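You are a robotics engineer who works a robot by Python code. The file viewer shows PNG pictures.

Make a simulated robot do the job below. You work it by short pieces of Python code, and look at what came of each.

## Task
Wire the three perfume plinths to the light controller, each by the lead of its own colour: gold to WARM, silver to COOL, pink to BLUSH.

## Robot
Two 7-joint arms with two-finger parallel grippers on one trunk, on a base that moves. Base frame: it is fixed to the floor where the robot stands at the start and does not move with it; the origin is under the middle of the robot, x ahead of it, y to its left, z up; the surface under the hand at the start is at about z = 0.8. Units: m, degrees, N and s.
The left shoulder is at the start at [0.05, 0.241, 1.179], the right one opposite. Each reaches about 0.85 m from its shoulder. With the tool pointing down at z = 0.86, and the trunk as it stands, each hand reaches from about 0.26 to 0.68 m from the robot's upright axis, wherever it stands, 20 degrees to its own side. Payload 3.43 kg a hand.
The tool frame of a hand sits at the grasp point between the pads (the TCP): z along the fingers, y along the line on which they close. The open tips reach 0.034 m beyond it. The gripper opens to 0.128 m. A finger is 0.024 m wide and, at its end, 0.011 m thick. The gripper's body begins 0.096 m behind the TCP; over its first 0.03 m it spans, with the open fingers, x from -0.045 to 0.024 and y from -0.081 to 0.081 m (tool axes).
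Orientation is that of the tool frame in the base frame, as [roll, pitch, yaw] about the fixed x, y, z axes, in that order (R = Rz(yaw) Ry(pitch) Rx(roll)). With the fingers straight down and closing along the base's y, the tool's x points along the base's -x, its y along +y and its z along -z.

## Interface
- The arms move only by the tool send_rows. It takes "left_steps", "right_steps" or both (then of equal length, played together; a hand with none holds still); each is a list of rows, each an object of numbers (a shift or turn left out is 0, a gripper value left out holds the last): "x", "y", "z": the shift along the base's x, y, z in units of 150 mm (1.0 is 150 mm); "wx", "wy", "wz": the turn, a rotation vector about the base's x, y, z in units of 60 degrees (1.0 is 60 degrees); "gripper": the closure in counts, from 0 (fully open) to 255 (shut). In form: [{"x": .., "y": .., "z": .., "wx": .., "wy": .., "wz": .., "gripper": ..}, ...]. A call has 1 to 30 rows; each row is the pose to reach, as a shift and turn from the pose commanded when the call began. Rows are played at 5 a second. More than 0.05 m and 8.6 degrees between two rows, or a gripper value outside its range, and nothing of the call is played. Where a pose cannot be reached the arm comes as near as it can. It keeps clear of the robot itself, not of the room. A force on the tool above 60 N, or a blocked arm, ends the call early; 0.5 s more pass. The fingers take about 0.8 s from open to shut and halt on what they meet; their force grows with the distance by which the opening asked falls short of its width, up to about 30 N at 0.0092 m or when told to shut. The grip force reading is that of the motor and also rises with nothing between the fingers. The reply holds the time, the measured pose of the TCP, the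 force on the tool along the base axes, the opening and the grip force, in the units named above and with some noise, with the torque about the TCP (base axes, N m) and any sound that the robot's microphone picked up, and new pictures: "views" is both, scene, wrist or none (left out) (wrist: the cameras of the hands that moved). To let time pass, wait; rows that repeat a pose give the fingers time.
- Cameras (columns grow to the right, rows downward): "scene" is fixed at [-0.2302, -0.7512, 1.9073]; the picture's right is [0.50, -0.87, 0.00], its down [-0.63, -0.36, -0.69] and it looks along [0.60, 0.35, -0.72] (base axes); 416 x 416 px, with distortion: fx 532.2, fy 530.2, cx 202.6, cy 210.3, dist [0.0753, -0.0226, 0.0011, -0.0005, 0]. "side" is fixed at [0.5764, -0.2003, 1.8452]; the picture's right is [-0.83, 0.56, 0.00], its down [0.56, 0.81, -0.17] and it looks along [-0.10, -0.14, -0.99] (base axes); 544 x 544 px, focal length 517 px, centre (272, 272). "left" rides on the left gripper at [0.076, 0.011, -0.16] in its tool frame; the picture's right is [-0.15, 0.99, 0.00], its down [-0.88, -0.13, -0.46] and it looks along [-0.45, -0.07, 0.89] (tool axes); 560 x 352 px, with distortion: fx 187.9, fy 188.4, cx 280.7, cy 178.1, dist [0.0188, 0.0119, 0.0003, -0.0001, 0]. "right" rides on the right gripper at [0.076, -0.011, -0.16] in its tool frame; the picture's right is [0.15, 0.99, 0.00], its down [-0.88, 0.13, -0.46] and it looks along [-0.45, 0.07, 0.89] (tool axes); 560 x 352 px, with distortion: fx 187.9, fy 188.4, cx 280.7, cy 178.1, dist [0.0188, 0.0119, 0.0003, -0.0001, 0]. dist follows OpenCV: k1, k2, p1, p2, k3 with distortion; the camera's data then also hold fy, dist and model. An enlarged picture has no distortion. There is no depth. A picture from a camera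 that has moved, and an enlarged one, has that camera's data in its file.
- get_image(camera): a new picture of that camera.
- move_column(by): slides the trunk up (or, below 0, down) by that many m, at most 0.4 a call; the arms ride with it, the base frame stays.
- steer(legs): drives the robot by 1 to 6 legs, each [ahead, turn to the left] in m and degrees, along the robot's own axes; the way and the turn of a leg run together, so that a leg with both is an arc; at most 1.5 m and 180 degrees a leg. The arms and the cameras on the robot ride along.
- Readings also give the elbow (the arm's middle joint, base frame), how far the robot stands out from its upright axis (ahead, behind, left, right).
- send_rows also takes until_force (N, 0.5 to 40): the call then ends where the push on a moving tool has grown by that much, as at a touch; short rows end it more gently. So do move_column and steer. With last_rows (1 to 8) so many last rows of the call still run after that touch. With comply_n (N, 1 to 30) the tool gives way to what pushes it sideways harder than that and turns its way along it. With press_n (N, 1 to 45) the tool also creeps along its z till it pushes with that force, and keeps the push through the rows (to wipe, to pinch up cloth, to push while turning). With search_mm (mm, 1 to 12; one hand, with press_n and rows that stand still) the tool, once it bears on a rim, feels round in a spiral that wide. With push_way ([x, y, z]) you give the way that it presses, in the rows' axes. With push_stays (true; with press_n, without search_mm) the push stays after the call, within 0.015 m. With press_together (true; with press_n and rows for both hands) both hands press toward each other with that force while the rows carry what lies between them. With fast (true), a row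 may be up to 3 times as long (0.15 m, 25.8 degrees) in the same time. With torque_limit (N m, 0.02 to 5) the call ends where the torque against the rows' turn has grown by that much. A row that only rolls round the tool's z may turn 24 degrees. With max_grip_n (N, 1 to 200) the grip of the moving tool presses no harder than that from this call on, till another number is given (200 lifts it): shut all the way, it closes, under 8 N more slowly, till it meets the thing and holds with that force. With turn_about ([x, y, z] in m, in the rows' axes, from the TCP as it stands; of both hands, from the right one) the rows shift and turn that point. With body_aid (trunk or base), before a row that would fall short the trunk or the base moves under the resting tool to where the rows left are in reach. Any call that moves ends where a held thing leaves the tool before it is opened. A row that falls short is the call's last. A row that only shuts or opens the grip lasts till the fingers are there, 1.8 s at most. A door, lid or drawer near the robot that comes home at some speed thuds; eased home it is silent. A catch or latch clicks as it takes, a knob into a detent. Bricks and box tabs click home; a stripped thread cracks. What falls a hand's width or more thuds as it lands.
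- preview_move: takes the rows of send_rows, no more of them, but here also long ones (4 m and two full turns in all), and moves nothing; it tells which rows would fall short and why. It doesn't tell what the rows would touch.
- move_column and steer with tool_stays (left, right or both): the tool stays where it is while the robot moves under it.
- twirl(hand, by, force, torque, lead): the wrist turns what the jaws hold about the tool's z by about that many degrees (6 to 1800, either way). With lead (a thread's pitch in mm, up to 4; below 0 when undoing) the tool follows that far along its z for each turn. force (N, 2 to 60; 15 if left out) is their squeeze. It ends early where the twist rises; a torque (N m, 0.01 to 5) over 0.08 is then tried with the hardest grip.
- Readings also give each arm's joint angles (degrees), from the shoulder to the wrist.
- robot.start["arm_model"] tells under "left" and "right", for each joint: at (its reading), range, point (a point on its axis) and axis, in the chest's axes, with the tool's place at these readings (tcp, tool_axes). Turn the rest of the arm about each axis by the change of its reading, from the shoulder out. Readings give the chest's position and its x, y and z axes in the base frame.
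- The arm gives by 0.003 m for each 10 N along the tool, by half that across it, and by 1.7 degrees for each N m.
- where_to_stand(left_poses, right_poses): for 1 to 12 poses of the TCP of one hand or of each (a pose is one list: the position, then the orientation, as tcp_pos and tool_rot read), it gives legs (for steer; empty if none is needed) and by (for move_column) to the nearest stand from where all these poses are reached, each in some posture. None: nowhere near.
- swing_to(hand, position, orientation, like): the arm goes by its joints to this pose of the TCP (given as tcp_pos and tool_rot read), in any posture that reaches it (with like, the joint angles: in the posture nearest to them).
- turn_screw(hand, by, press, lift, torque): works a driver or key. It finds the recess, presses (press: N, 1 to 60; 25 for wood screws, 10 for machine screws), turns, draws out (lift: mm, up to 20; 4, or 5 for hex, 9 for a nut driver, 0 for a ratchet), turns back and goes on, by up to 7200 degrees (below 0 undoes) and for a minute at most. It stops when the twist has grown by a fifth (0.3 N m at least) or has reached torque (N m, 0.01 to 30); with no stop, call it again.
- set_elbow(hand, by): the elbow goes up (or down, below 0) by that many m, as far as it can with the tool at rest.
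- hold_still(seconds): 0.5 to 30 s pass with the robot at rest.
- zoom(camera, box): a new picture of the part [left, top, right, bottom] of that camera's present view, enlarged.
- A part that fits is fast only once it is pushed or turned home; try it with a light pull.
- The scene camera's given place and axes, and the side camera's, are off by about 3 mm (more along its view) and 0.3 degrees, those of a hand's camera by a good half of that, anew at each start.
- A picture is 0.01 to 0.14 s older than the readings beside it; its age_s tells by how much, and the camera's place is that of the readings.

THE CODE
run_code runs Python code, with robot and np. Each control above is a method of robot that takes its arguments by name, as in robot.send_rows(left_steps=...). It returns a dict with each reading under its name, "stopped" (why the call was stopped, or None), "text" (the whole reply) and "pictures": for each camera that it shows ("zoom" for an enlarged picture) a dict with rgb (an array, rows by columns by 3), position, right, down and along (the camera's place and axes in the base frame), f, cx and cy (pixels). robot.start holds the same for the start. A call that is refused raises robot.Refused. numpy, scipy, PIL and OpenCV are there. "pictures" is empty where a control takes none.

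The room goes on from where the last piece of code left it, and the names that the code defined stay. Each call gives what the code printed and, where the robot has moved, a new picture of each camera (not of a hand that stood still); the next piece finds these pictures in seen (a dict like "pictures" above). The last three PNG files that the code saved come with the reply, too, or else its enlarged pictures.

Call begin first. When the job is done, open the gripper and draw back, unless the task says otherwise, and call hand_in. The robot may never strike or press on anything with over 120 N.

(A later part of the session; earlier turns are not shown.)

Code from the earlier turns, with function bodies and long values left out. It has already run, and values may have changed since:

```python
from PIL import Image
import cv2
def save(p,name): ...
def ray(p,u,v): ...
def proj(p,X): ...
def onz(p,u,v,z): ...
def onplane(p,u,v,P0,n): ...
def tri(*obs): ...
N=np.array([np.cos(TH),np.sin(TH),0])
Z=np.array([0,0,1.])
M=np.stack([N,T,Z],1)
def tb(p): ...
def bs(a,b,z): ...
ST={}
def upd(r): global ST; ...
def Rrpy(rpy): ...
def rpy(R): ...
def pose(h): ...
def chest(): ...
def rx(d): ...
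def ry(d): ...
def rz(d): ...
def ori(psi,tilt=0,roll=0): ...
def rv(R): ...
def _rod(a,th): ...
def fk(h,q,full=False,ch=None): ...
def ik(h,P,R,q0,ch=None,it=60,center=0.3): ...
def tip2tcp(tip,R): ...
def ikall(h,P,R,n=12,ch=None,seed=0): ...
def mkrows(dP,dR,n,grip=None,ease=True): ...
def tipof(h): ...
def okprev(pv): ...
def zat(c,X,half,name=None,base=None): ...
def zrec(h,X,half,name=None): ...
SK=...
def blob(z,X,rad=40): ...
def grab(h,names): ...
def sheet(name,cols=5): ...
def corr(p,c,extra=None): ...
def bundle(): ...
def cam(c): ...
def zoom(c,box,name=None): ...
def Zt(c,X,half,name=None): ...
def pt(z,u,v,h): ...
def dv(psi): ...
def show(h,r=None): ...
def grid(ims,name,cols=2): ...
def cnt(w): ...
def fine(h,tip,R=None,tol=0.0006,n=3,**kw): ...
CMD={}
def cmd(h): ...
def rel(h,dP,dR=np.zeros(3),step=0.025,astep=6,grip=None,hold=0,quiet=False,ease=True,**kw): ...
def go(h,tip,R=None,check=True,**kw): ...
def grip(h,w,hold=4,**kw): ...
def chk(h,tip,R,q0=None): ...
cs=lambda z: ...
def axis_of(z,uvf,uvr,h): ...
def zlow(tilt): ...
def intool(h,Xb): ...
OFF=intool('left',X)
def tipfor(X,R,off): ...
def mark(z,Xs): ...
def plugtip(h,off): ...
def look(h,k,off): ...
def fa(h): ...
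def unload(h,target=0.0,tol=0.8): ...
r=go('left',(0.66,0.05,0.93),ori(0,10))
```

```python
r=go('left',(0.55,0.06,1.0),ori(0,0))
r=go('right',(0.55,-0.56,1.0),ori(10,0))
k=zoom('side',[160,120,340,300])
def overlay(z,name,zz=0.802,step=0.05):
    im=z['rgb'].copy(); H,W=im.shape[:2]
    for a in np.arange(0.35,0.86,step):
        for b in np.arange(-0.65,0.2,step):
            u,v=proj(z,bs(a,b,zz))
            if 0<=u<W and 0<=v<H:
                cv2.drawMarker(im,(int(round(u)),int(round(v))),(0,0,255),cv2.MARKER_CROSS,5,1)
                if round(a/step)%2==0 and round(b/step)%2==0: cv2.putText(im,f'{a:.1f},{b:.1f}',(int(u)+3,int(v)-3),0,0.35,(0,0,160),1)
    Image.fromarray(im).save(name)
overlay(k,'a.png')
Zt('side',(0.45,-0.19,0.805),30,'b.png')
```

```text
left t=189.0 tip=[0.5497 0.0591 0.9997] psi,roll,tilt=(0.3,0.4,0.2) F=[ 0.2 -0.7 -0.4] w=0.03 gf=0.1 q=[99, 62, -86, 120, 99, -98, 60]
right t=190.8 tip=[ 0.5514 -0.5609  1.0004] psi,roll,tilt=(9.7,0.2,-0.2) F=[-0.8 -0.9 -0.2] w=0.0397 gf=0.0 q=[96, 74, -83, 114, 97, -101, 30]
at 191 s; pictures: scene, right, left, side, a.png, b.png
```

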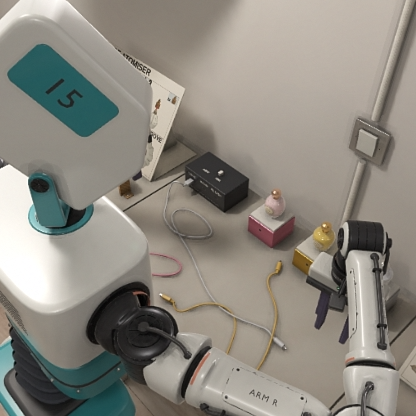

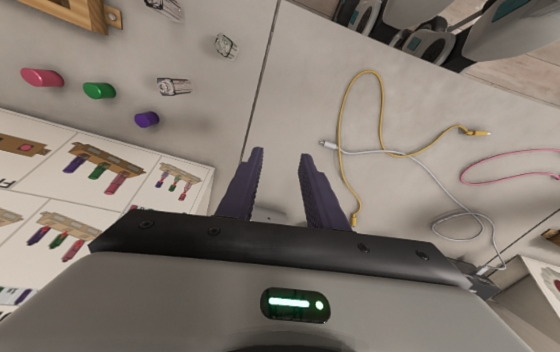

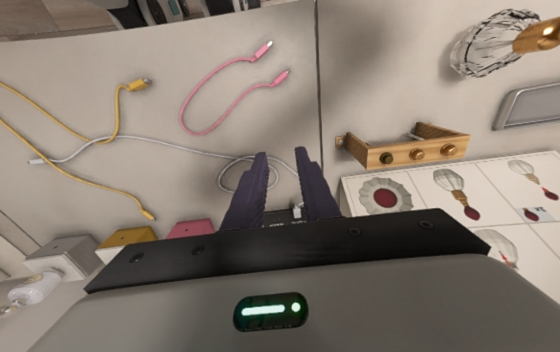

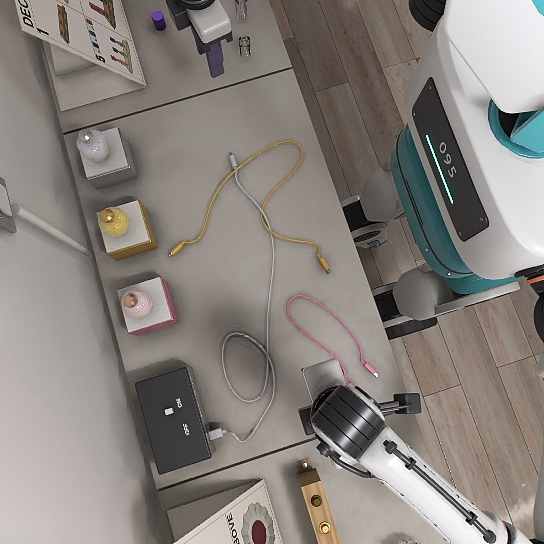

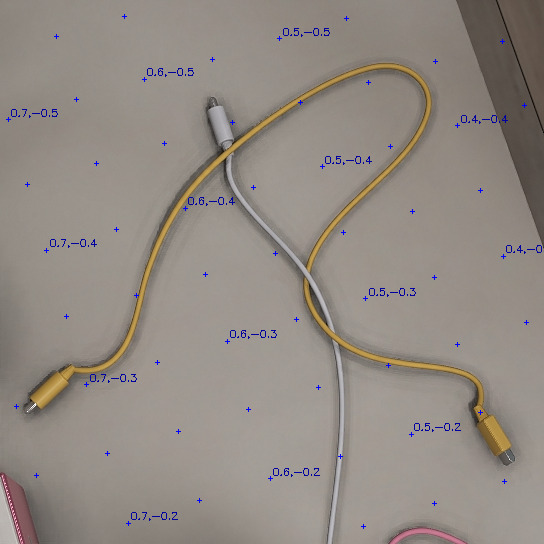

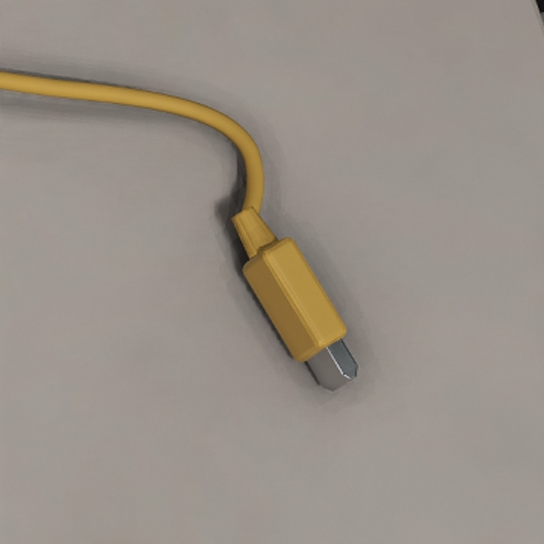

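```python
g1=pt(k,186,200,0.805); g2=pt(k,208,174,0.806); print(g1,g2)
c=(g1+g2)/2*[1,1,0]; psi=np.degrees(np.arctan2(*(g1-g2)[[1,0]])); print(c,psi)
r=go('right',c+[0,0,0.90],ori(psi,0),grip=cnt(0.018))
r=go('right',c+[0,0,0.825],ori(psi,0))
r=go('right',c+[0,0,0.8015],step=0.004,until_force=4)
k1=Zt('right',c+[0,0,0.805],35)
r=grip('right',None,max_grip_n=12)
k2=Zt('right',c+[0,0,0.805],35)
r=go('right',c+[0,0,0.86],step=0.012)
grid([k1['rgb'],k2['rgb']],'a.png')
```

```text
[ 0.5975 -0.4041  0.805 ] [ 0.5775 -0.4172  0.806 ]
[ 0.5875 -0.4107  0.    ] 33.21133422342494
right t=192.8 tip=[ 0.5872 -0.4101  0.8985] psi,roll,tilt=(33.0,0.3,-0.3) F=[-0.   0.1 -0.3] w=0.0179 gf=0.1 q=[84, 49, -88, 111, 86, -89, 29]
right t=193.8 tip=[ 0.5874 -0.4094  0.8237] psi,roll,tilt=(32.8,0.3,-0.2) F=[ 1.4 -0.4  0.2] w=0.0179 gf=0.1 q=[78, 48, -96, 108, 78, -79, 28]
right t=195.5 tip=[ 0.5889 -0.4107  0.8009] psi,roll,tilt=(32.8,0.3,-0.2) F=[-0.2  0.1  0.1] w=0.0179 gf=0.1 q=[76, 47, -97, 106, 76, -76, 28]
right t=197.5 tip=[ 0.5873 -0.4105  0.8015] psi,roll,tilt=(33.4,0.3,-0.2) F=[ 0.  -0.7 -0.8] w=0.0034 gf=13.6 q=[76, 47, -97, 106, 76, -76, 28]
right t=199.0 tip=[ 0.5874 -0.4116  0.861 ] psi,roll,tilt=(33.4,0.3,-0.2) F=[ 1.3 -0.5  0. ] w=0.0035 gf=14.2 q=[81, 49, -93, 110, 81, -83, 28]
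at 199 s; pictures: scene, right, side, a.png
```

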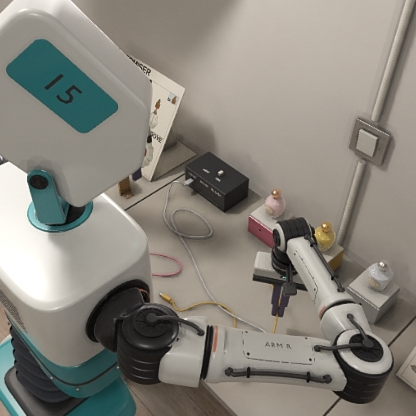

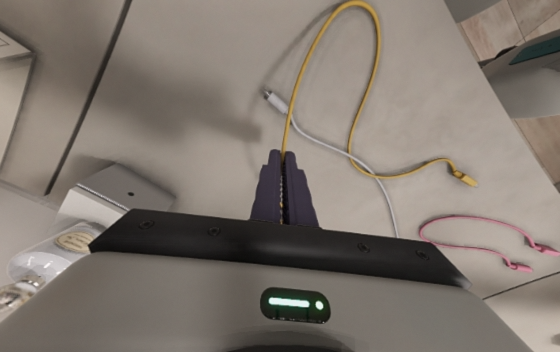

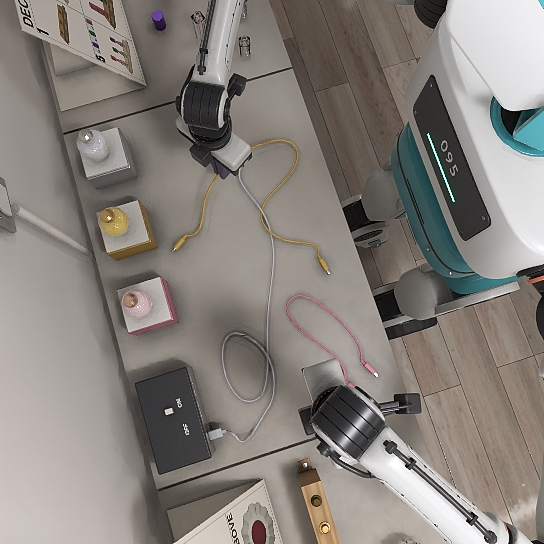

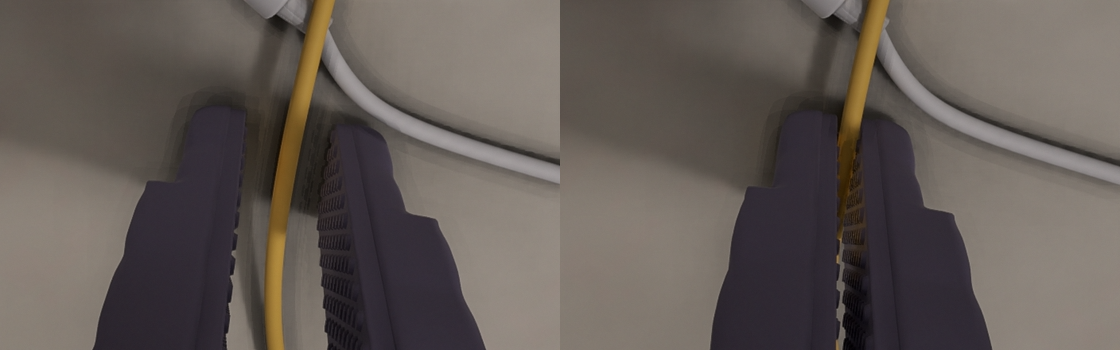

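```python
r=go('right',(0.575,-0.525,0.86),ori(10,0),step=0.012)
r=go('right',(0.575,-0.525,0.815),step=0.012)
r=go('right',(0.575,-0.525,0.8025),step=0.004,until_force=4)
r=grip('right',0.018,max_grip_n=200)
r=go('right',(0.575,-0.525,0.86),step=0.012)
r=go('right',(0.56,-0.49,0.87),ori(-50,0),grip=cnt(0.024))
r=go('right',(0.555,-0.465,0.84),ori(-98,8),hold=2)
k1=Zt('right',(0.555,-0.455,0.807),30,'a.png')
```

```text
right t=204.8 tip=[ 0.5745 -0.5259  0.8608] psi,roll,tilt=(9.8,-0.1,0.1) F=[-0.7  0.9 -0.7] w=0.0035 gf=13.5 q=[80, 67, -92, 112, 82, -81, 35]
right t=206.3 tip=[ 0.5757 -0.5254  0.8163] psi,roll,tilt=(9.8,-0.1,0.1) F=[0.3 0.5 0. ] w=0.0035 gf=13.3 q=[75, 65, -94, 109, 78, -75, 35]
right t=208.1 tip=[ 0.5745 -0.525   0.8016] psi,roll,tilt=(9.8,-0.1,0.1) F=[ 0.2 -0.1  0.1] w=0.0035 gf=13.3 q=[73, 64, -94, 108, 77, -74, 35]
right t=209.9 tip=[ 0.5744 -0.5249  0.8016] psi,roll,tilt=(9.8,-0.1,0.1) F=[-0.  -0.5 -0.2] w=0.0186 gf=0.2 q=[73, 64, -94, 108, 77, -74, 35]
right t=211.3 tip=[ 0.5743 -0.5264  0.8606] psi,roll,tilt=(9.8,-0.1,0.1) F=[ 0.  -0.7  0.5] w=0.0186 gf=0.2 q=[81, 67, -93, 112, 82, -81, 35]
right t=213.6 tip=[ 0.5604 -0.4904  0.871 ] psi,roll,tilt=(-49.9,-0.1,0.1) F=[-0.1  0.5  0.3] w=0.0246 gf=0.0 q=[78, 64, -88, 116, 81, -84, 102]
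right t=215.9 tip=[ 0.5553 -0.4621  0.841 ] psi,roll,tilt=(-98.1,-0.1,8.0) F=[ 0.3  0.3 -0.5] w=0.0246 gf=0.0 q=[77, 54, -93, 116, 74, -89, 161]
at 216 s; pictures: scene, right, side, a.png
```

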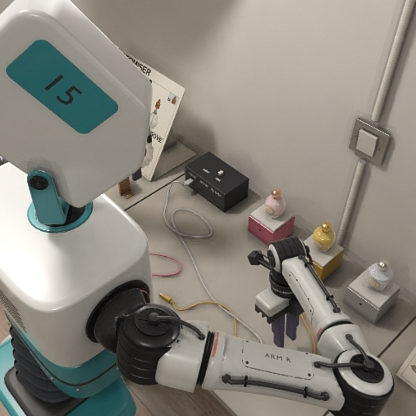

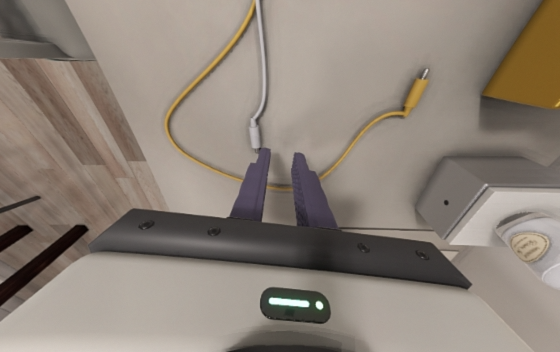

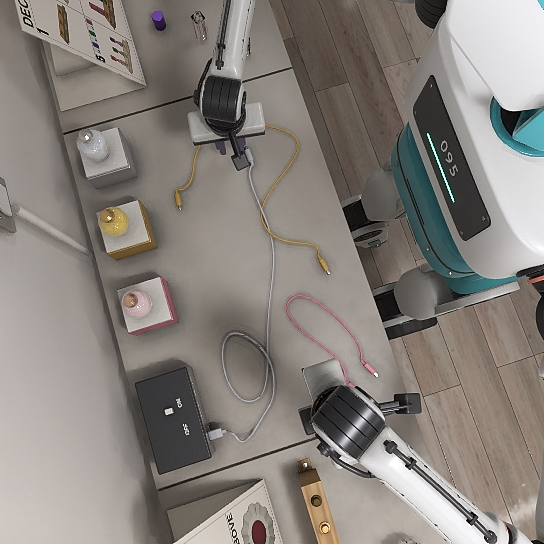

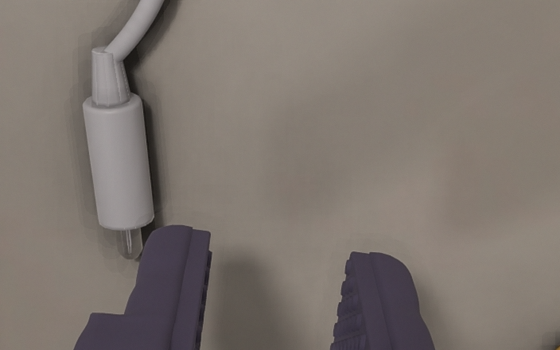

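```python
f,b,psi=axis_of(k1,(126,219),(112,103),0.8063)
c=f*[1,1,0]-dv(psi)*0.016
r=go('right',c+[0,0,0.825],ori(psi,8),hold=1)
k2=Zt('right',c+[0,0,0.807],30)
r=go('right',c+[0,0,zlow(8)],step=0.004,until_force=4)
r=grip('right',None)
k3=Zt('right',c+[0,0,0.807],30)
r=go('right',c+[0.02,0,0.87],step=0.012)
k4=Zt('right',tipof('right')+[0,0,0.005],30)
grid([k2['rgb'],k3['rgb'],k4['rgb']],'a.png')
```

```text
front [ 0.5222 -0.4655  0.8063] rear [ 0.5212 -0.4399  0.8063] L 0.0256 psi -87.7
right t=216.7 tip=[ 0.5218 -0.4487  0.8245] psi,roll,tilt=(-87.4,0.3,8.0) F=[-0.2 -0.7  0.5] w=0.0246 gf=0.1 q=[74, 54, -95, 123, 69, -88, 158]
right t=218.4 tip=[ 0.5211 -0.4492  0.8037] psi,roll,tilt=(-87.5,0.0,8.0) F=[-0.7  0.1  0. ] w=0.0246 gf=0.0 q=[72, 53, -96, 121, 66, -86, 158]
right t=220.0 tip=[ 0.5211 -0.4492  0.8037] psi,roll,tilt=(-87.5,0.0,8.0) F=[0.  0.6 0.4] w=0.0108 gf=30.4 q=[72, 53, -96, 121, 66, -86, 158]
right t=221.6 tip=[ 0.5422 -0.4497  0.87  ] psi,roll,tilt=(-87.5,0.0,8.0) F=[ 0.1  0.  -0.5] w=0.0108 gf=29.9 q=[80, 54, -92, 122, 76, -92, 155]
at 222 s; pictures: scene, right, side, a.png
```

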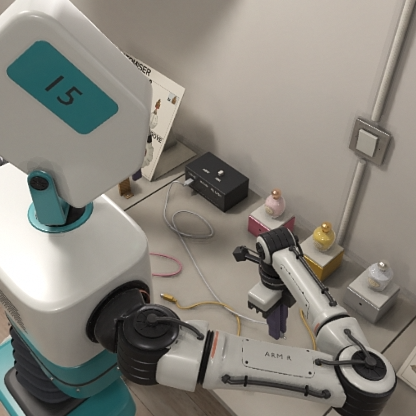

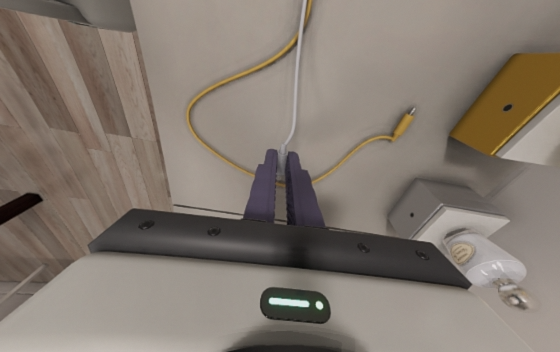

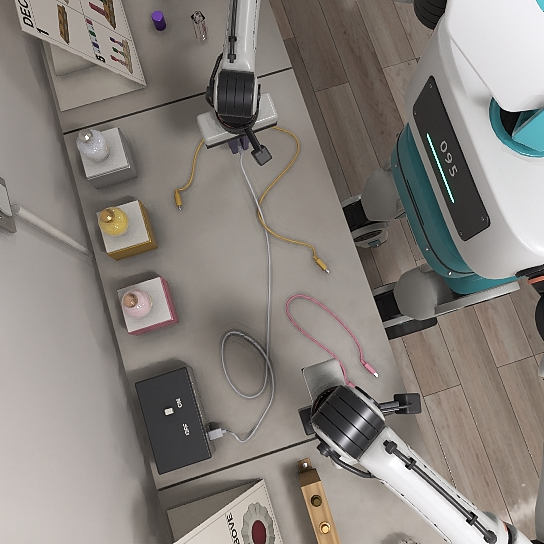

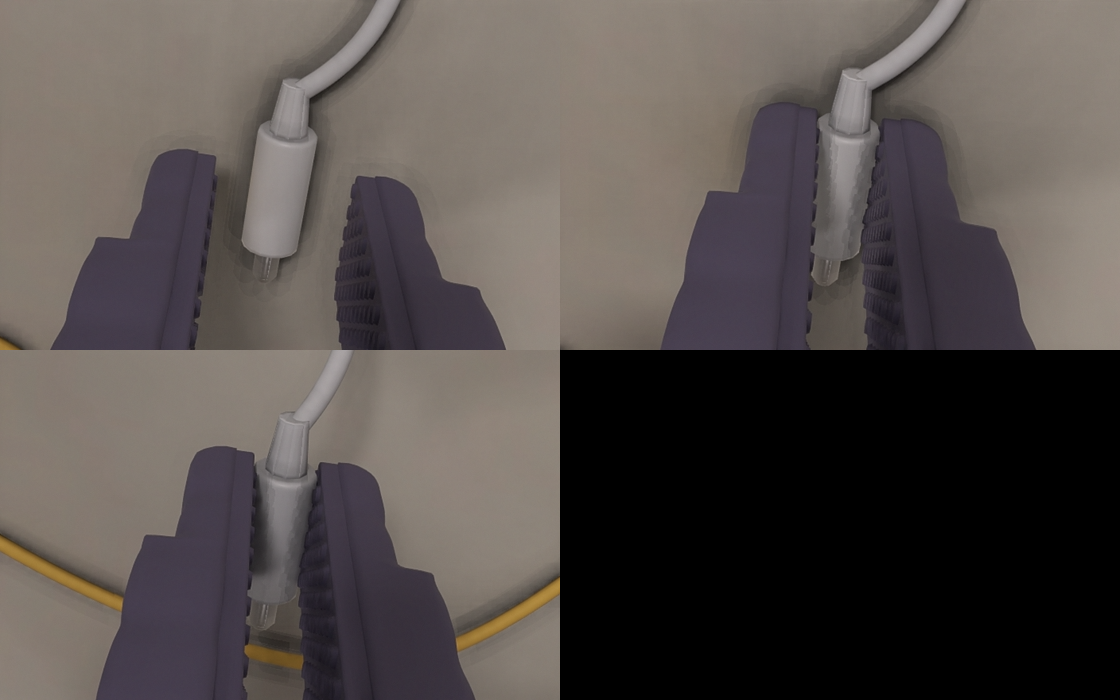

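```python
def off_from(z,u,v,h):
    X=onz(z,u,v,h); return z['R'].T@(X-(z['P']+0.034*z['R'][:,2]))
OFFR=off_from(k3,266,282,0.8063); print(OFFR, off_from(k3,288,128,0.8063))
r=go('right',(0.63,-0.50,0.87),ori(-40,8),step=0.012,until_force=3)
Rin=ori(0,8)
r=go('right',tipfor(SK['silver']+[-0.03,0,0.005],Rin,OFFR),Rin,step=0.012,until_force=3)
ka,kb=look('right','silver',OFFR)
```

```text
[-0.0255  0.0015  0.001 ] [ 0.009   0.0007 -0.0039]
right t=226.0 tip=[ 0.6311 -0.5003  0.8687] psi,roll,tilt=(-39.9,0.2,7.9) F=[-0.8 -0.4  0.1] w=0.0108 gf=30.7 q=[81, 57, -92, 107, 74, -82, 91]
right t=229.8 tip=[ 0.704  -0.5218  0.8441] psi,roll,tilt=(-0.1,0.1,8.1) F=[ 0.5 -0.2 -0.2] w=0.0108 gf=29.7 q=[81, 52, -94, 88, 80, -72, 37]
plug tip - socket (mm) [-30.5497   0.631    6.5283]
at 230 s; pictures: scene, right, side, a.png, b.png
```

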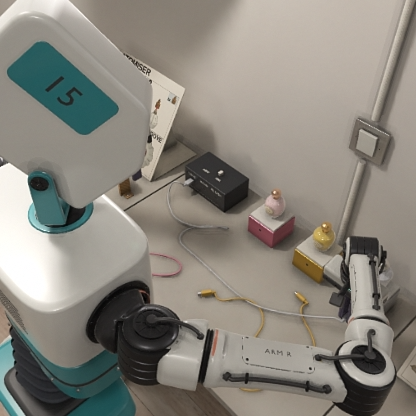

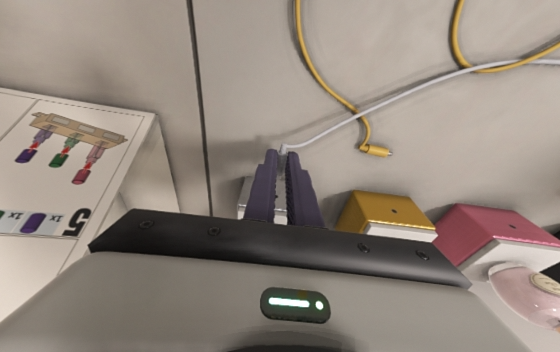

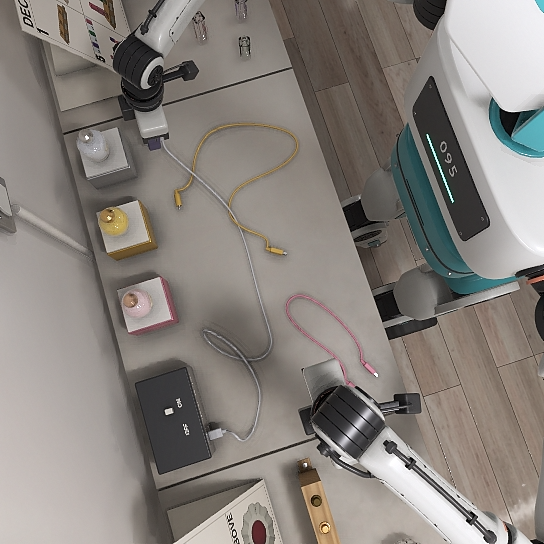

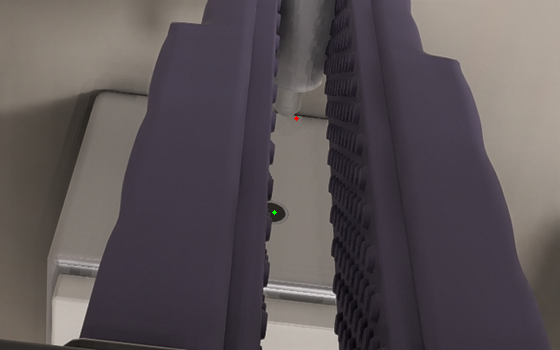

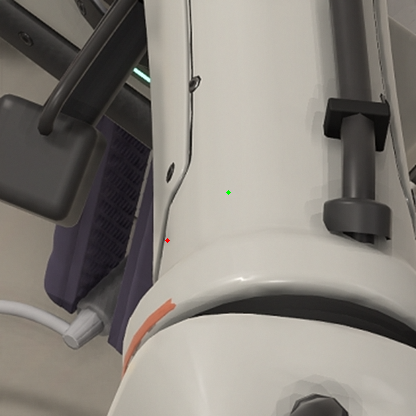

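```python
OFFR[1]=0.0003
r=go('right',tipfor(SK['silver']+[-0.008,0,0.0],Rin,OFFR),Rin,step=0.005,hold=1)
r=go('left',(0.58,-0.12,1.0),ori(-35,15))
r=go('left',(0.66,-0.30,0.93),ori(-65,35),hold=2)
def look2(h,k,off,o,half=30):
    X=plugtip(h,off); print('plug tip - socket (mm)',(X-SK[k])*1000)
    out=[]
    for c,n in zip([h]+o,('a.png','b.png','c.png')):
        z=Zt(c,SK[k]+[-0.008,0,0],30 if c in('left','right') else 25); out.append(z)
        Image.fromarray(mark(z,[(X,(255,0,0)),(SK[k],(0,255,0))])).save(n)
    return out
ka,kb,kc=look2('right','silver',OFFR,['left','side'])
```

```text
right t=231.1 tip=[ 0.7257 -0.5206  0.8362] psi,roll,tilt=(-0.1,0.1,8.1) F=[ 0.9 -0.5  0. ] w=0.0108 gf=30.3 q=[80, 49, -93, 81, 81, -72, 34]
left t=233.2 tip=[ 0.5815 -0.1201  1.0005] psi,roll,tilt=(-35.3,-0.2,14.8) F=[ 0.2 -0.1  0.3] w=0.03 gf=0.1 q=[96, 38, -85, 121, 87, -85, 49]
left t=235.3 tip=[ 0.66   -0.3007  0.9304] psi,roll,tilt=(-65.1,0.2,34.8) F=[-0.4  0.1 -0.1] w=0.03 gf=0.1 q=[82, 21, -90, 98, 73, -55, 16]
plug tip - socket (mm) [-9.0388  0.4158 -1.4739]
at 235 s; pictures: scene, right, left, side, a.png, b.png, c.png
```

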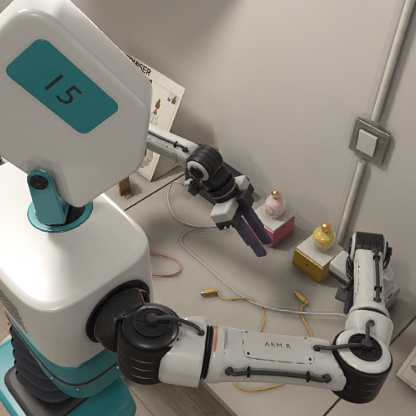

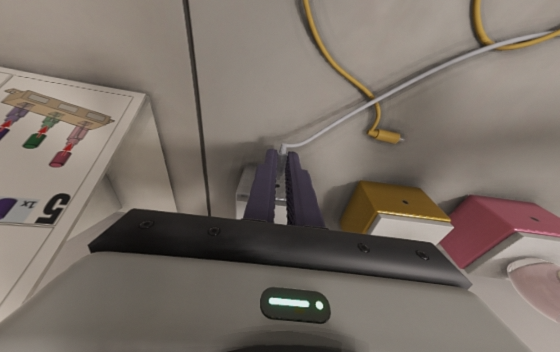

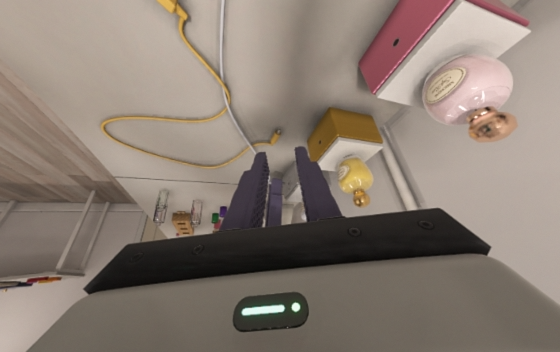

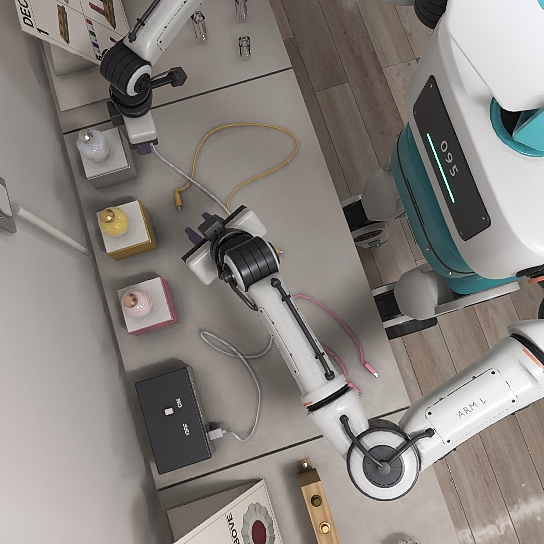

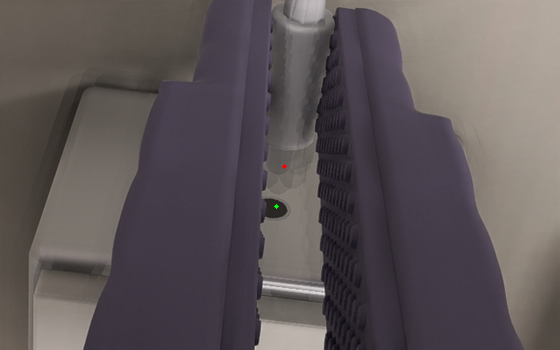

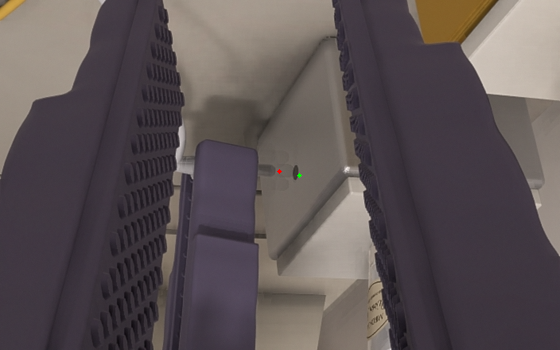

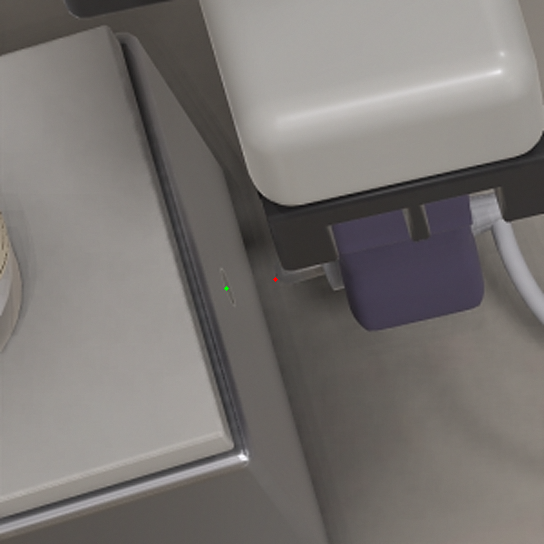

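```python
r=rel('right',M@np.array([0.017,-0.0002,0.0002]),step=0.0008,ease=False,until_force=4)
ka,kb=look2('right','silver',OFFR,['left'])
```

```text
right t=239.8 tip=[ 0.7375 -0.5223  0.838 ] psi,roll,tilt=(0.0,0.1,7.7) F=[-0.2  1.  -0.4] w=0.0108 gf=29.9 q=[80, 46, -93, 77, 82, -72, 32]
    ["stopped in row 20 (right hand): the force on the tool changed by as much as was asked; the commanded pose now lies on the row's line, as far along as the tool got"]
plug tip - socket (mm) [ 2.9746 -0.9778  0.2165]
at 240 s; pictures: scene, right, side, a.png, b.png
```

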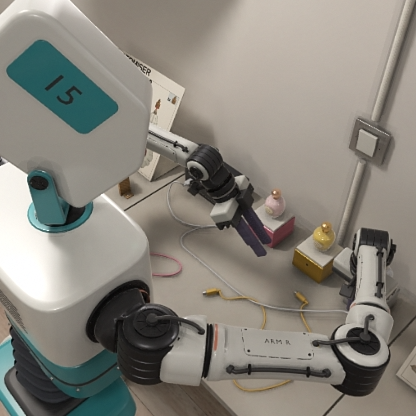

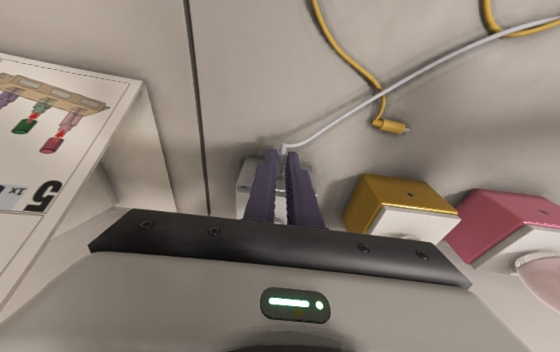

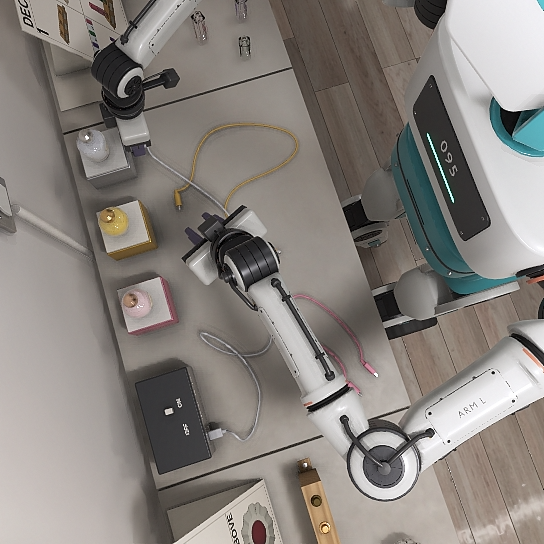

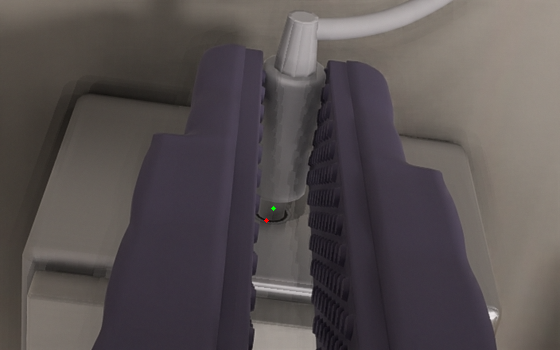

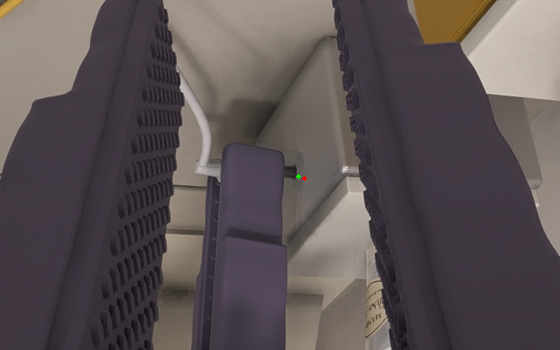

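```python
def seat(h,k,off,fmax=20,n=8):
    snap=False
    for i in range(n):
        r=rel(h,N*0.003,step=0.0008,ease=False,hold=1)
        X=(plugtip(h,off)-SK[k])*1000; F=-tb(ST[h+'_wrist_force'])[0]; print('   depth',np.round(X,1))
        if 'heard' in r['text']: snap=True
        if F>fmax or (snap and F>11) or r['stopped']: break
    return snap
print(seat('right','silver',OFFR))
ka,kb=look2('right','silver',OFFR,['left'])
```

```text
right t=240.8 tip=[ 0.7378 -0.5222  0.838 ] psi,roll,tilt=(-0.0,-0.2,7.7) F=[-5.8  0.   1.6] w=0.0108 gf=29.5 q=[80, 46, -93, 76, 81, -72, 31]
   depth [ 3.3 -1.   0.2]
right t=241.9 tip=[ 0.7396 -0.5208  0.8372] psi,roll,tilt=(0.1,-0.1,7.4) F=[-9.6  0.7  1.5] w=0.0108 gf=30.7 q=[80, 45, -92, 75, 82, -73, 31]
   depth [ 5.2  0.5 -0.7]
right t=243.1 tip=[ 0.743  -0.5223  0.8372] psi,roll,tilt=(0.1,-0.1,7.3) F=[-9.1  2.1  1.3] w=0.0108 gf=30.5 q=[80, 45, -92, 74, 82, -73, 30]
   depth [ 8.5 -1.  -0.8]
right t=244.1 tip=[ 0.7446 -0.5214  0.8381] psi,roll,tilt=(-0.0,-0.2,7.0) F=[-13.4  -0.1   3.1] w=0.0108 gf=29.5 q=[80, 44, -92, 73, 82, -73, 30]
    ['heard: snap']
   depth [10.1 -0.2 -0. ]
True
plug tip - socket (mm) [10.1192 -0.1552 -0.048 ]
at 244 s; pictures: scene, right, side, a.png, b.png
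```

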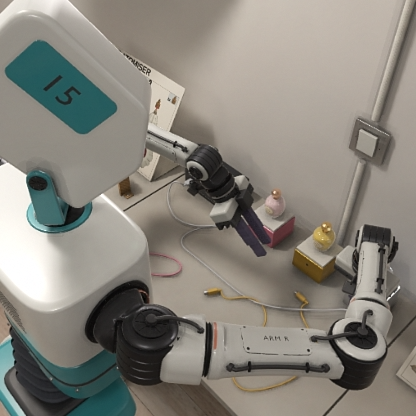

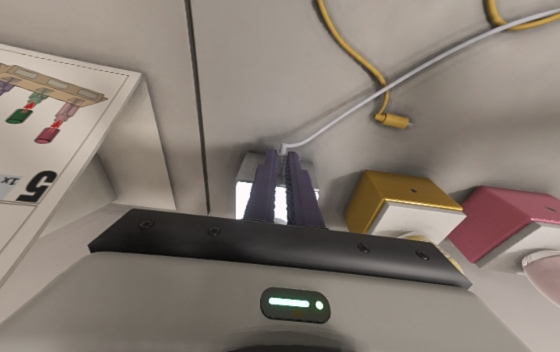

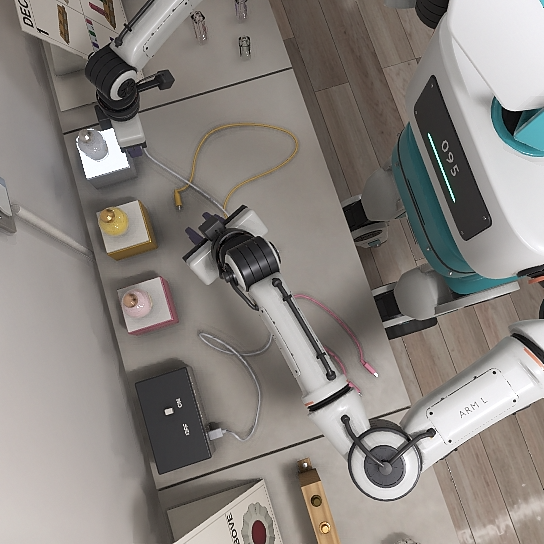

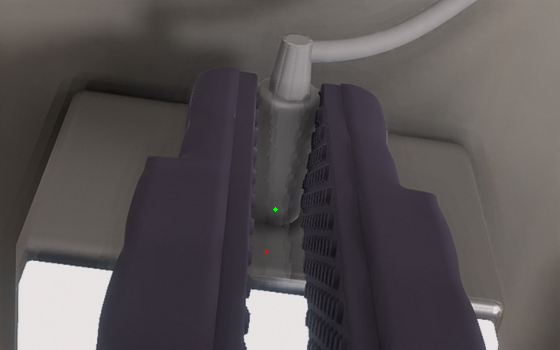

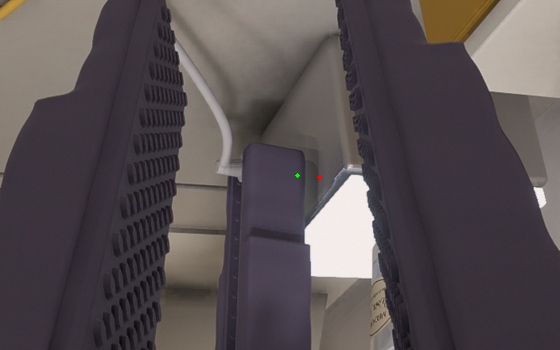

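```python
def finish(h):
    unload(h,0,1.5); unload(h,2.0,1.0); unload(h,0,1.5)
    grip(h,0.03)
    rel(h,Z*0.03-N*0.008,step=0.006)
    rel(h,Z*0.05-N*0.03,step=0.015)
finish('right')
r=go('left',(0.58,-0.12,1.02),ori(-20,10))
r=go('left',(0.52,0.10,1.02),ori(0,0))
r=go('right',(0.55,-0.56,1.0),ori(10,0))
k=zoom('side',[130,110,340,320]); overlay(k,'a.png')
Zt('scene',(0.66,-0.08,0.83),55,'b.png')
Zt('side',(0.66,-0.05,0.83),65,'c.png')
```

```text
F [-14.1   0.6   2.2] tip [ 0.7446 -0.5214  0.8381]
  F [-2.6  1.2 -1.1] tip [ 0.7449 -0.5214  0.8379]
  F [-0.3  0.3  0.2] tip [ 0.7448 -0.5215  0.8377]
  F [-0.4  0.1 -0.4] tip [ 0.7447 -0.5215  0.8377]
  F [-0.3  1.1 -0.1] tip [ 0.7447 -0.5215  0.8377]
  F [ 3.   0.3 -0.6] tip [ 0.7458 -0.5216  0.8373]
  F [ 3.  -0.  -0.9] tip [ 0.7459 -0.5216  0.8373]
  F [ 3.1 -0.6 -0.7] tip [ 0.7459 -0.5216  0.8373]
  F [ 0.2 -0.   0.6] tip [ 0.7458 -0.5216  0.8373]
right t=254.1 tip=[ 0.7458 -0.5216  0.8373] psi,roll,tilt=(0.1,-0.2,8.1) F=[-0.3 -0.6  0.1] w=0.0305 gf=0.1 q=[80, 45, -92, 75, 81, -72, 31]
right t=255.7 tip=[ 0.7366 -0.5219  0.8675] psi,roll,tilt=(0.1,-0.2,8.1) F=[-0.2 -0.3  0.1] w=0.0305 gf=0.1 q=[82, 48, -91, 79, 82, -76, 32]
right t=256.9 tip=[ 0.7055 -0.522   0.9185] psi,roll,tilt=(-0.0,-0.2,8.3) F=[ 0.1 -0.8 -0.2] w=0.0305 gf=0.0 q=[86, 54, -88, 90, 83, -82, 36]
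left t=259.1 tip=[ 0.5799 -0.119   1.0205] psi,roll,tilt=(-20.0,0.1,9.9) F=[-0.5 -0.4  0.2] w=0.03 gf=0.1 q=[98, 33, -84, 116, 91, -92, 64]
left t=261.2 tip=[0.5207 0.1018 1.0206] psi,roll,tilt=(-0.2,-0.1,-0.0) F=[ 0.5 -0.  -0.5] w=0.03 gf=0.0 q=[95, 72, -79, 125, 100, -102, 54]
right t=263.2 tip=[ 0.5491 -0.5585  1.0005] psi,roll,tilt=(9.9,0.1,-0.1) F=[0.7 0.2 0. ] w=0.0305 gf=0.2 q=[92, 75, -81, 115, 96, -100, 30]
at 263 s; pictures: scene, right, left, side, a.png, b.png, c.png
```

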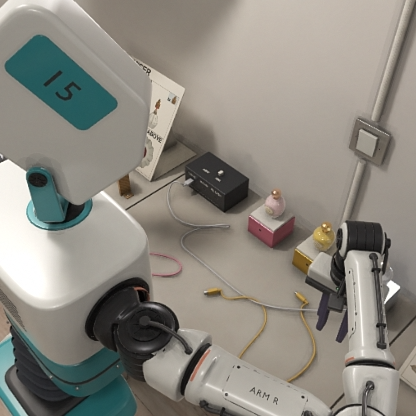

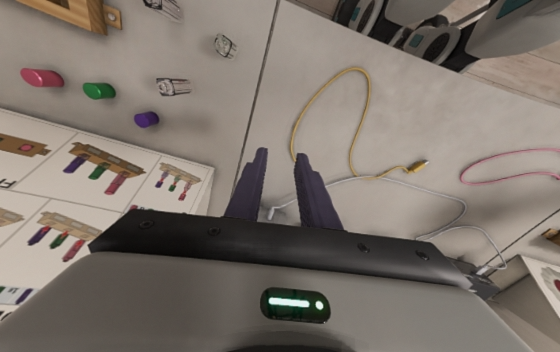

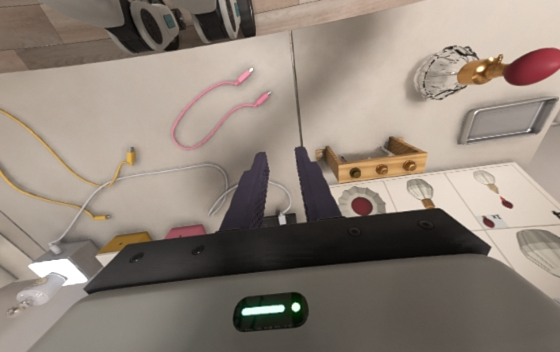

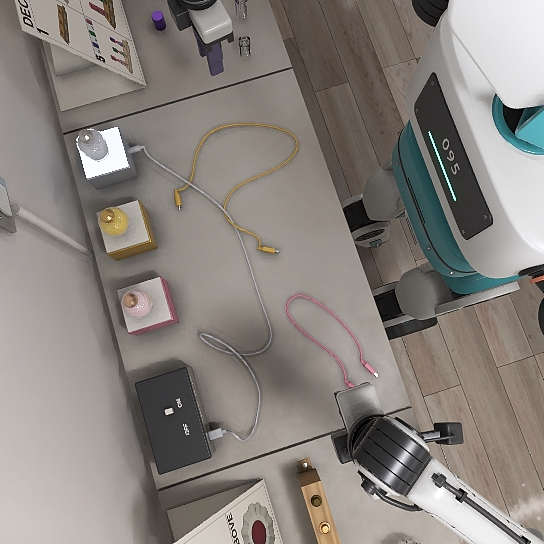

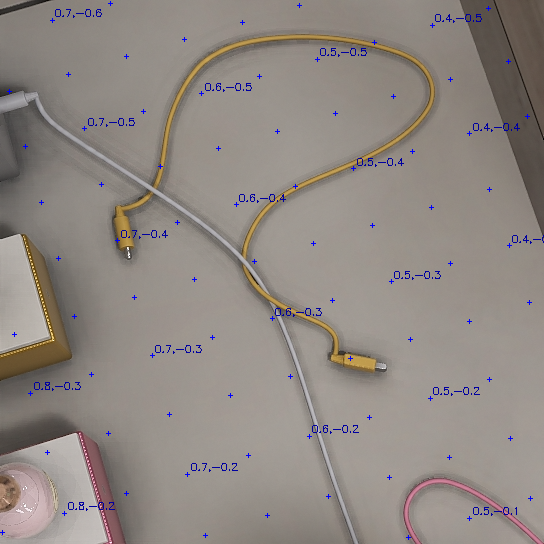

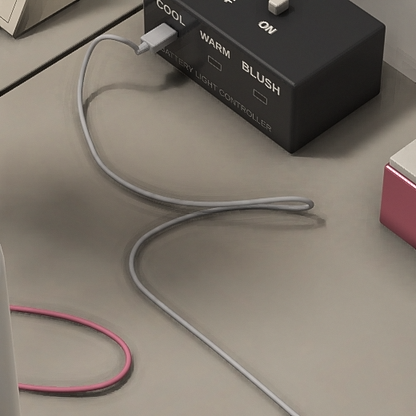

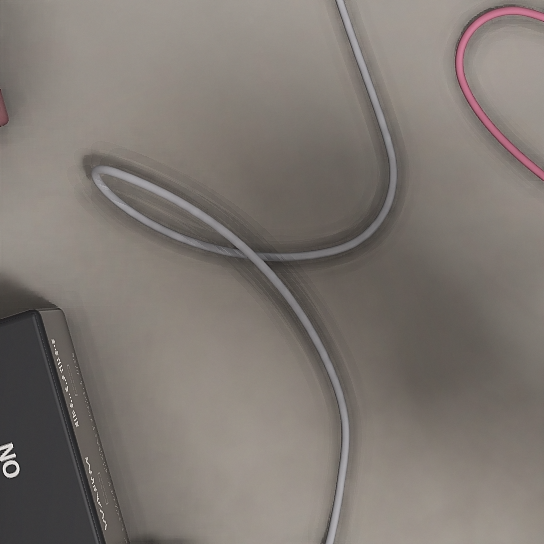

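```python
f,b,psi=axis_of(k,(125,245),(121,216),0.8063)
c=f*[1,1,0]-dv(psi)*0.016
r=go('right',c+[-0.04,-0.03,0.95],ori(50,8),grip=cnt(0.024))
r=go('right',c+[0,0,0.87],ori(psi,8))
r=go('right',c+[0,0,0.835],ori(psi,8),hold=1)
k1=Zt('right',c+[0,0,0.807],30,'a.png')
```

```text
front [ 0.6949 -0.3926  0.8063] rear [ 0.6914 -0.417   0.8063] L 0.0246 psi 81.6
right t=264.9 tip=[ 0.6537 -0.4382  0.9501] psi,roll,tilt=(50.0,0.2,7.5) F=[ 0.3 -0.1 -0.3] w=0.0242 gf=0.1 q=[85, 52, -82, 102, 88, -87, -2]
right t=266.6 tip=[ 0.6927 -0.4094  0.8692] psi,roll,tilt=(81.7,0.3,8.0) F=[-0.9  1.1  0.3] w=0.0242 gf=0.1 q=[80, 41, -89, 84, 88, -78, -40]
right t=267.3 tip=[ 0.6919 -0.4076  0.8346] psi,roll,tilt=(81.6,0.3,7.9) F=[-0.1  0.2  0.9] w=0.0242 gf=0.1 q=[76, 40, -89, 82, 86, -75, -40]
at 267 s; pictures: scene, right, side, a.png
```

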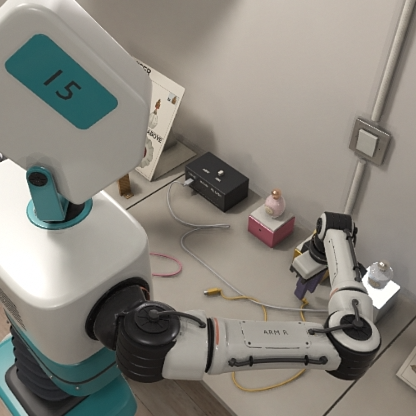

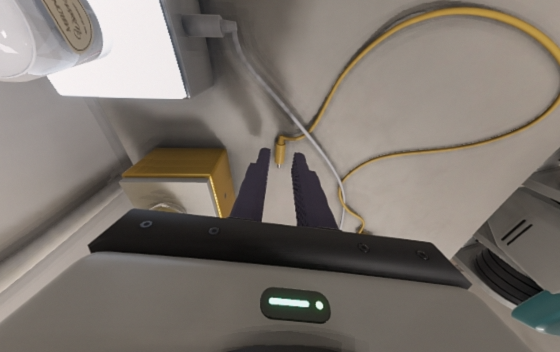

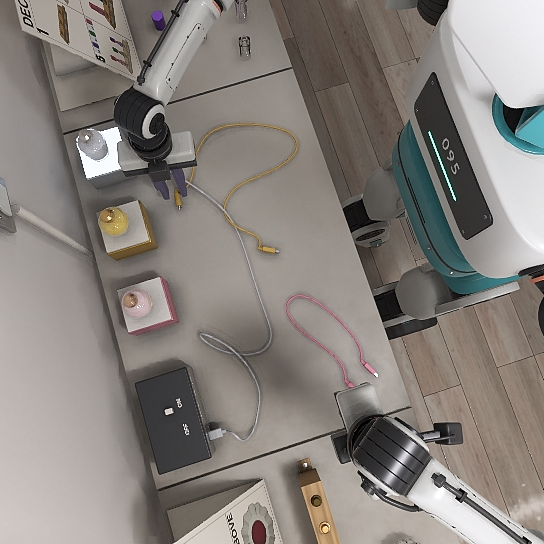

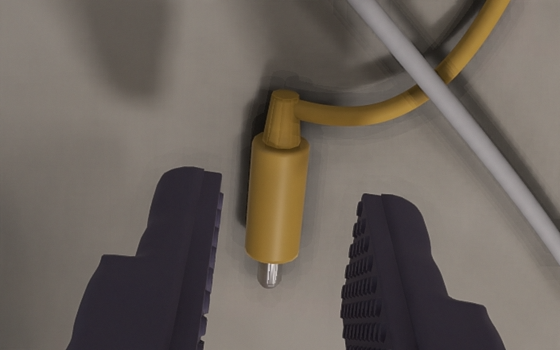

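```python
r=go('right',(0.66,-0.40,0.87),ori(30,8))
r=go('right',(0.70,-0.41,0.86),ori(-5,25),hold=1)
k2=Zt('right',c+[0,0,0.807],30,'a.png')
```

```text
right t=269.5 tip=[ 0.6602 -0.4003  0.8711] psi,roll,tilt=(29.9,0.0,8.0) F=[-0.3 -0.4 -0.3] w=0.0242 gf=0.0 q=[78, 46, -88, 101, 77, -78, 25]
right t=271.2 tip=[ 0.7011 -0.4096  0.861 ] psi,roll,tilt=(-5.2,0.2,25.0) F=[ 0.1  0.3 -0.4] w=0.0242 gf=0.1 q=[74, 47, -89, 109, 52, -74, 72]
at 271 s; pictures: scene, right, side, a.png
```

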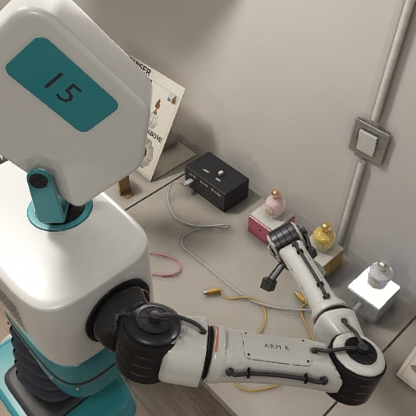

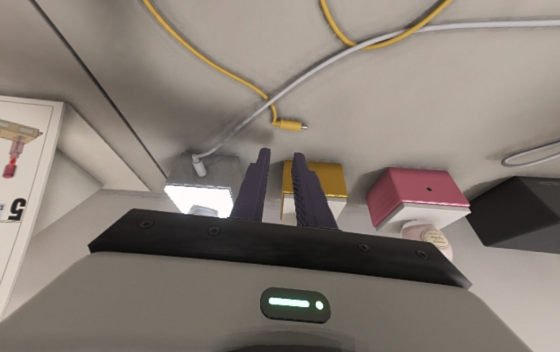

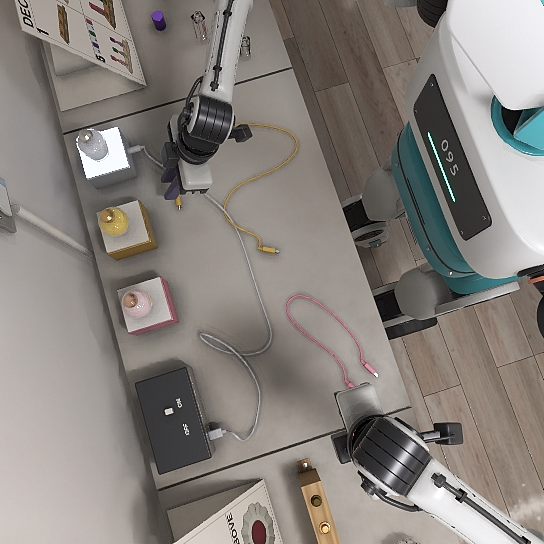

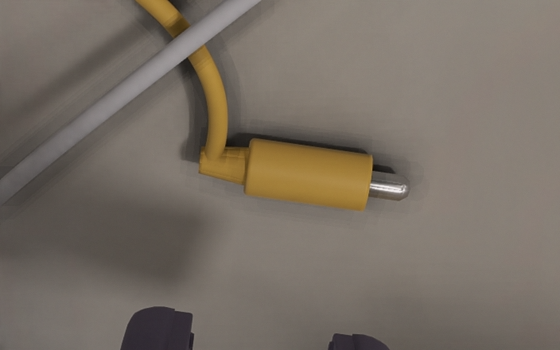

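```python
A,e=tri((k1,268,284),(k2,408,188)); B,e2=tri((k1,285,96),(k2,201,162)); A=tb(A);B=tb(B); print(A,e,B,e2,'pitch',np.degrees(np.arcsin((A-B)[2]/np.linalg.norm(A-B))))
f,b,psi=axis_of(k1,(272,254),(281,145),0.8063)
f2,b2,psi2=axis_of(k2,(370,182),(248,167),0.8063)
psi=(psi+psi2)/2; c=(f+f2)/2*[1,1,0]-dv(psi)*0.016
r=go('right',(0.67,-0.41,0.87),ori(35,8))
r=go('right',c+[0,0,0.86],ori(psi,8))
r=go('right',c+[0,0,0.825],ori(psi,8),step=0.012)
r=go('right',c+[0,0,zlow(8)-0.0003],step=0.004,until_force=4)
k2=Zt('right',c+[0,0,0.807],30)
r=grip('right',None)
k3=Zt('right',c+[0,0,0.807],30)
grid([k2['rgb'],k3['rgb']],'a.png')
```

```text
[ 0.6951 -0.3802  0.8055] [0.0004 0.0004] [ 0.6914 -0.4251  0.8063] [0.0001 0.0001] pitch -1.007173839993138
front [ 0.6943 -0.3881  0.8063] rear [ 0.6923 -0.4142  0.8063] L 0.0262 psi 85.5
front [ 0.6934 -0.3889  0.8063] rear [ 0.6917 -0.4151  0.8063] L 0.0263 psi 86.4
right t=273.4 tip=[ 0.6694 -0.4111  0.8699] psi,roll,tilt=(35.2,0.1,8.0) F=[ 0.4  0.  -0.7] w=0.0242 gf=0.1 q=[80, 46, -89, 98, 80, -77, 17]
right t=275.6 tip=[ 0.6931 -0.4044  0.8592] psi,roll,tilt=(85.8,0.1,8.0) F=[ 0.3 -0.2  0.5] w=0.0242 gf=0.0 q=[79, 40, -89, 83, 88, -77, -44]
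right t=276.5 tip=[ 0.6915 -0.4058  0.8238] psi,roll,tilt=(85.8,0.0,8.0) F=[-0.3  0.1 -0.2] w=0.0242 gf=0.1 q=[76, 39, -90, 81, 86, -74, -45]
right t=278.2 tip=[ 0.6925 -0.4064  0.8014] psi,roll,tilt=(85.8,0.0,8.0) F=[0.3 0.2 0. ] w=0.0242 gf=0.0 q=[74, 38, -90, 79, 85, -71, -46]
right t=279.8 tip=[ 0.6925 -0.4064  0.8013] psi,roll,tilt=(85.8,0.0,8.0) F=[-0.1 -0.2  0.3] w=0.0107 gf=30.7 q=[74, 38, -90, 79, 85, -71, -46]
at 280 s; pictures: scene, right, side, a.png
```

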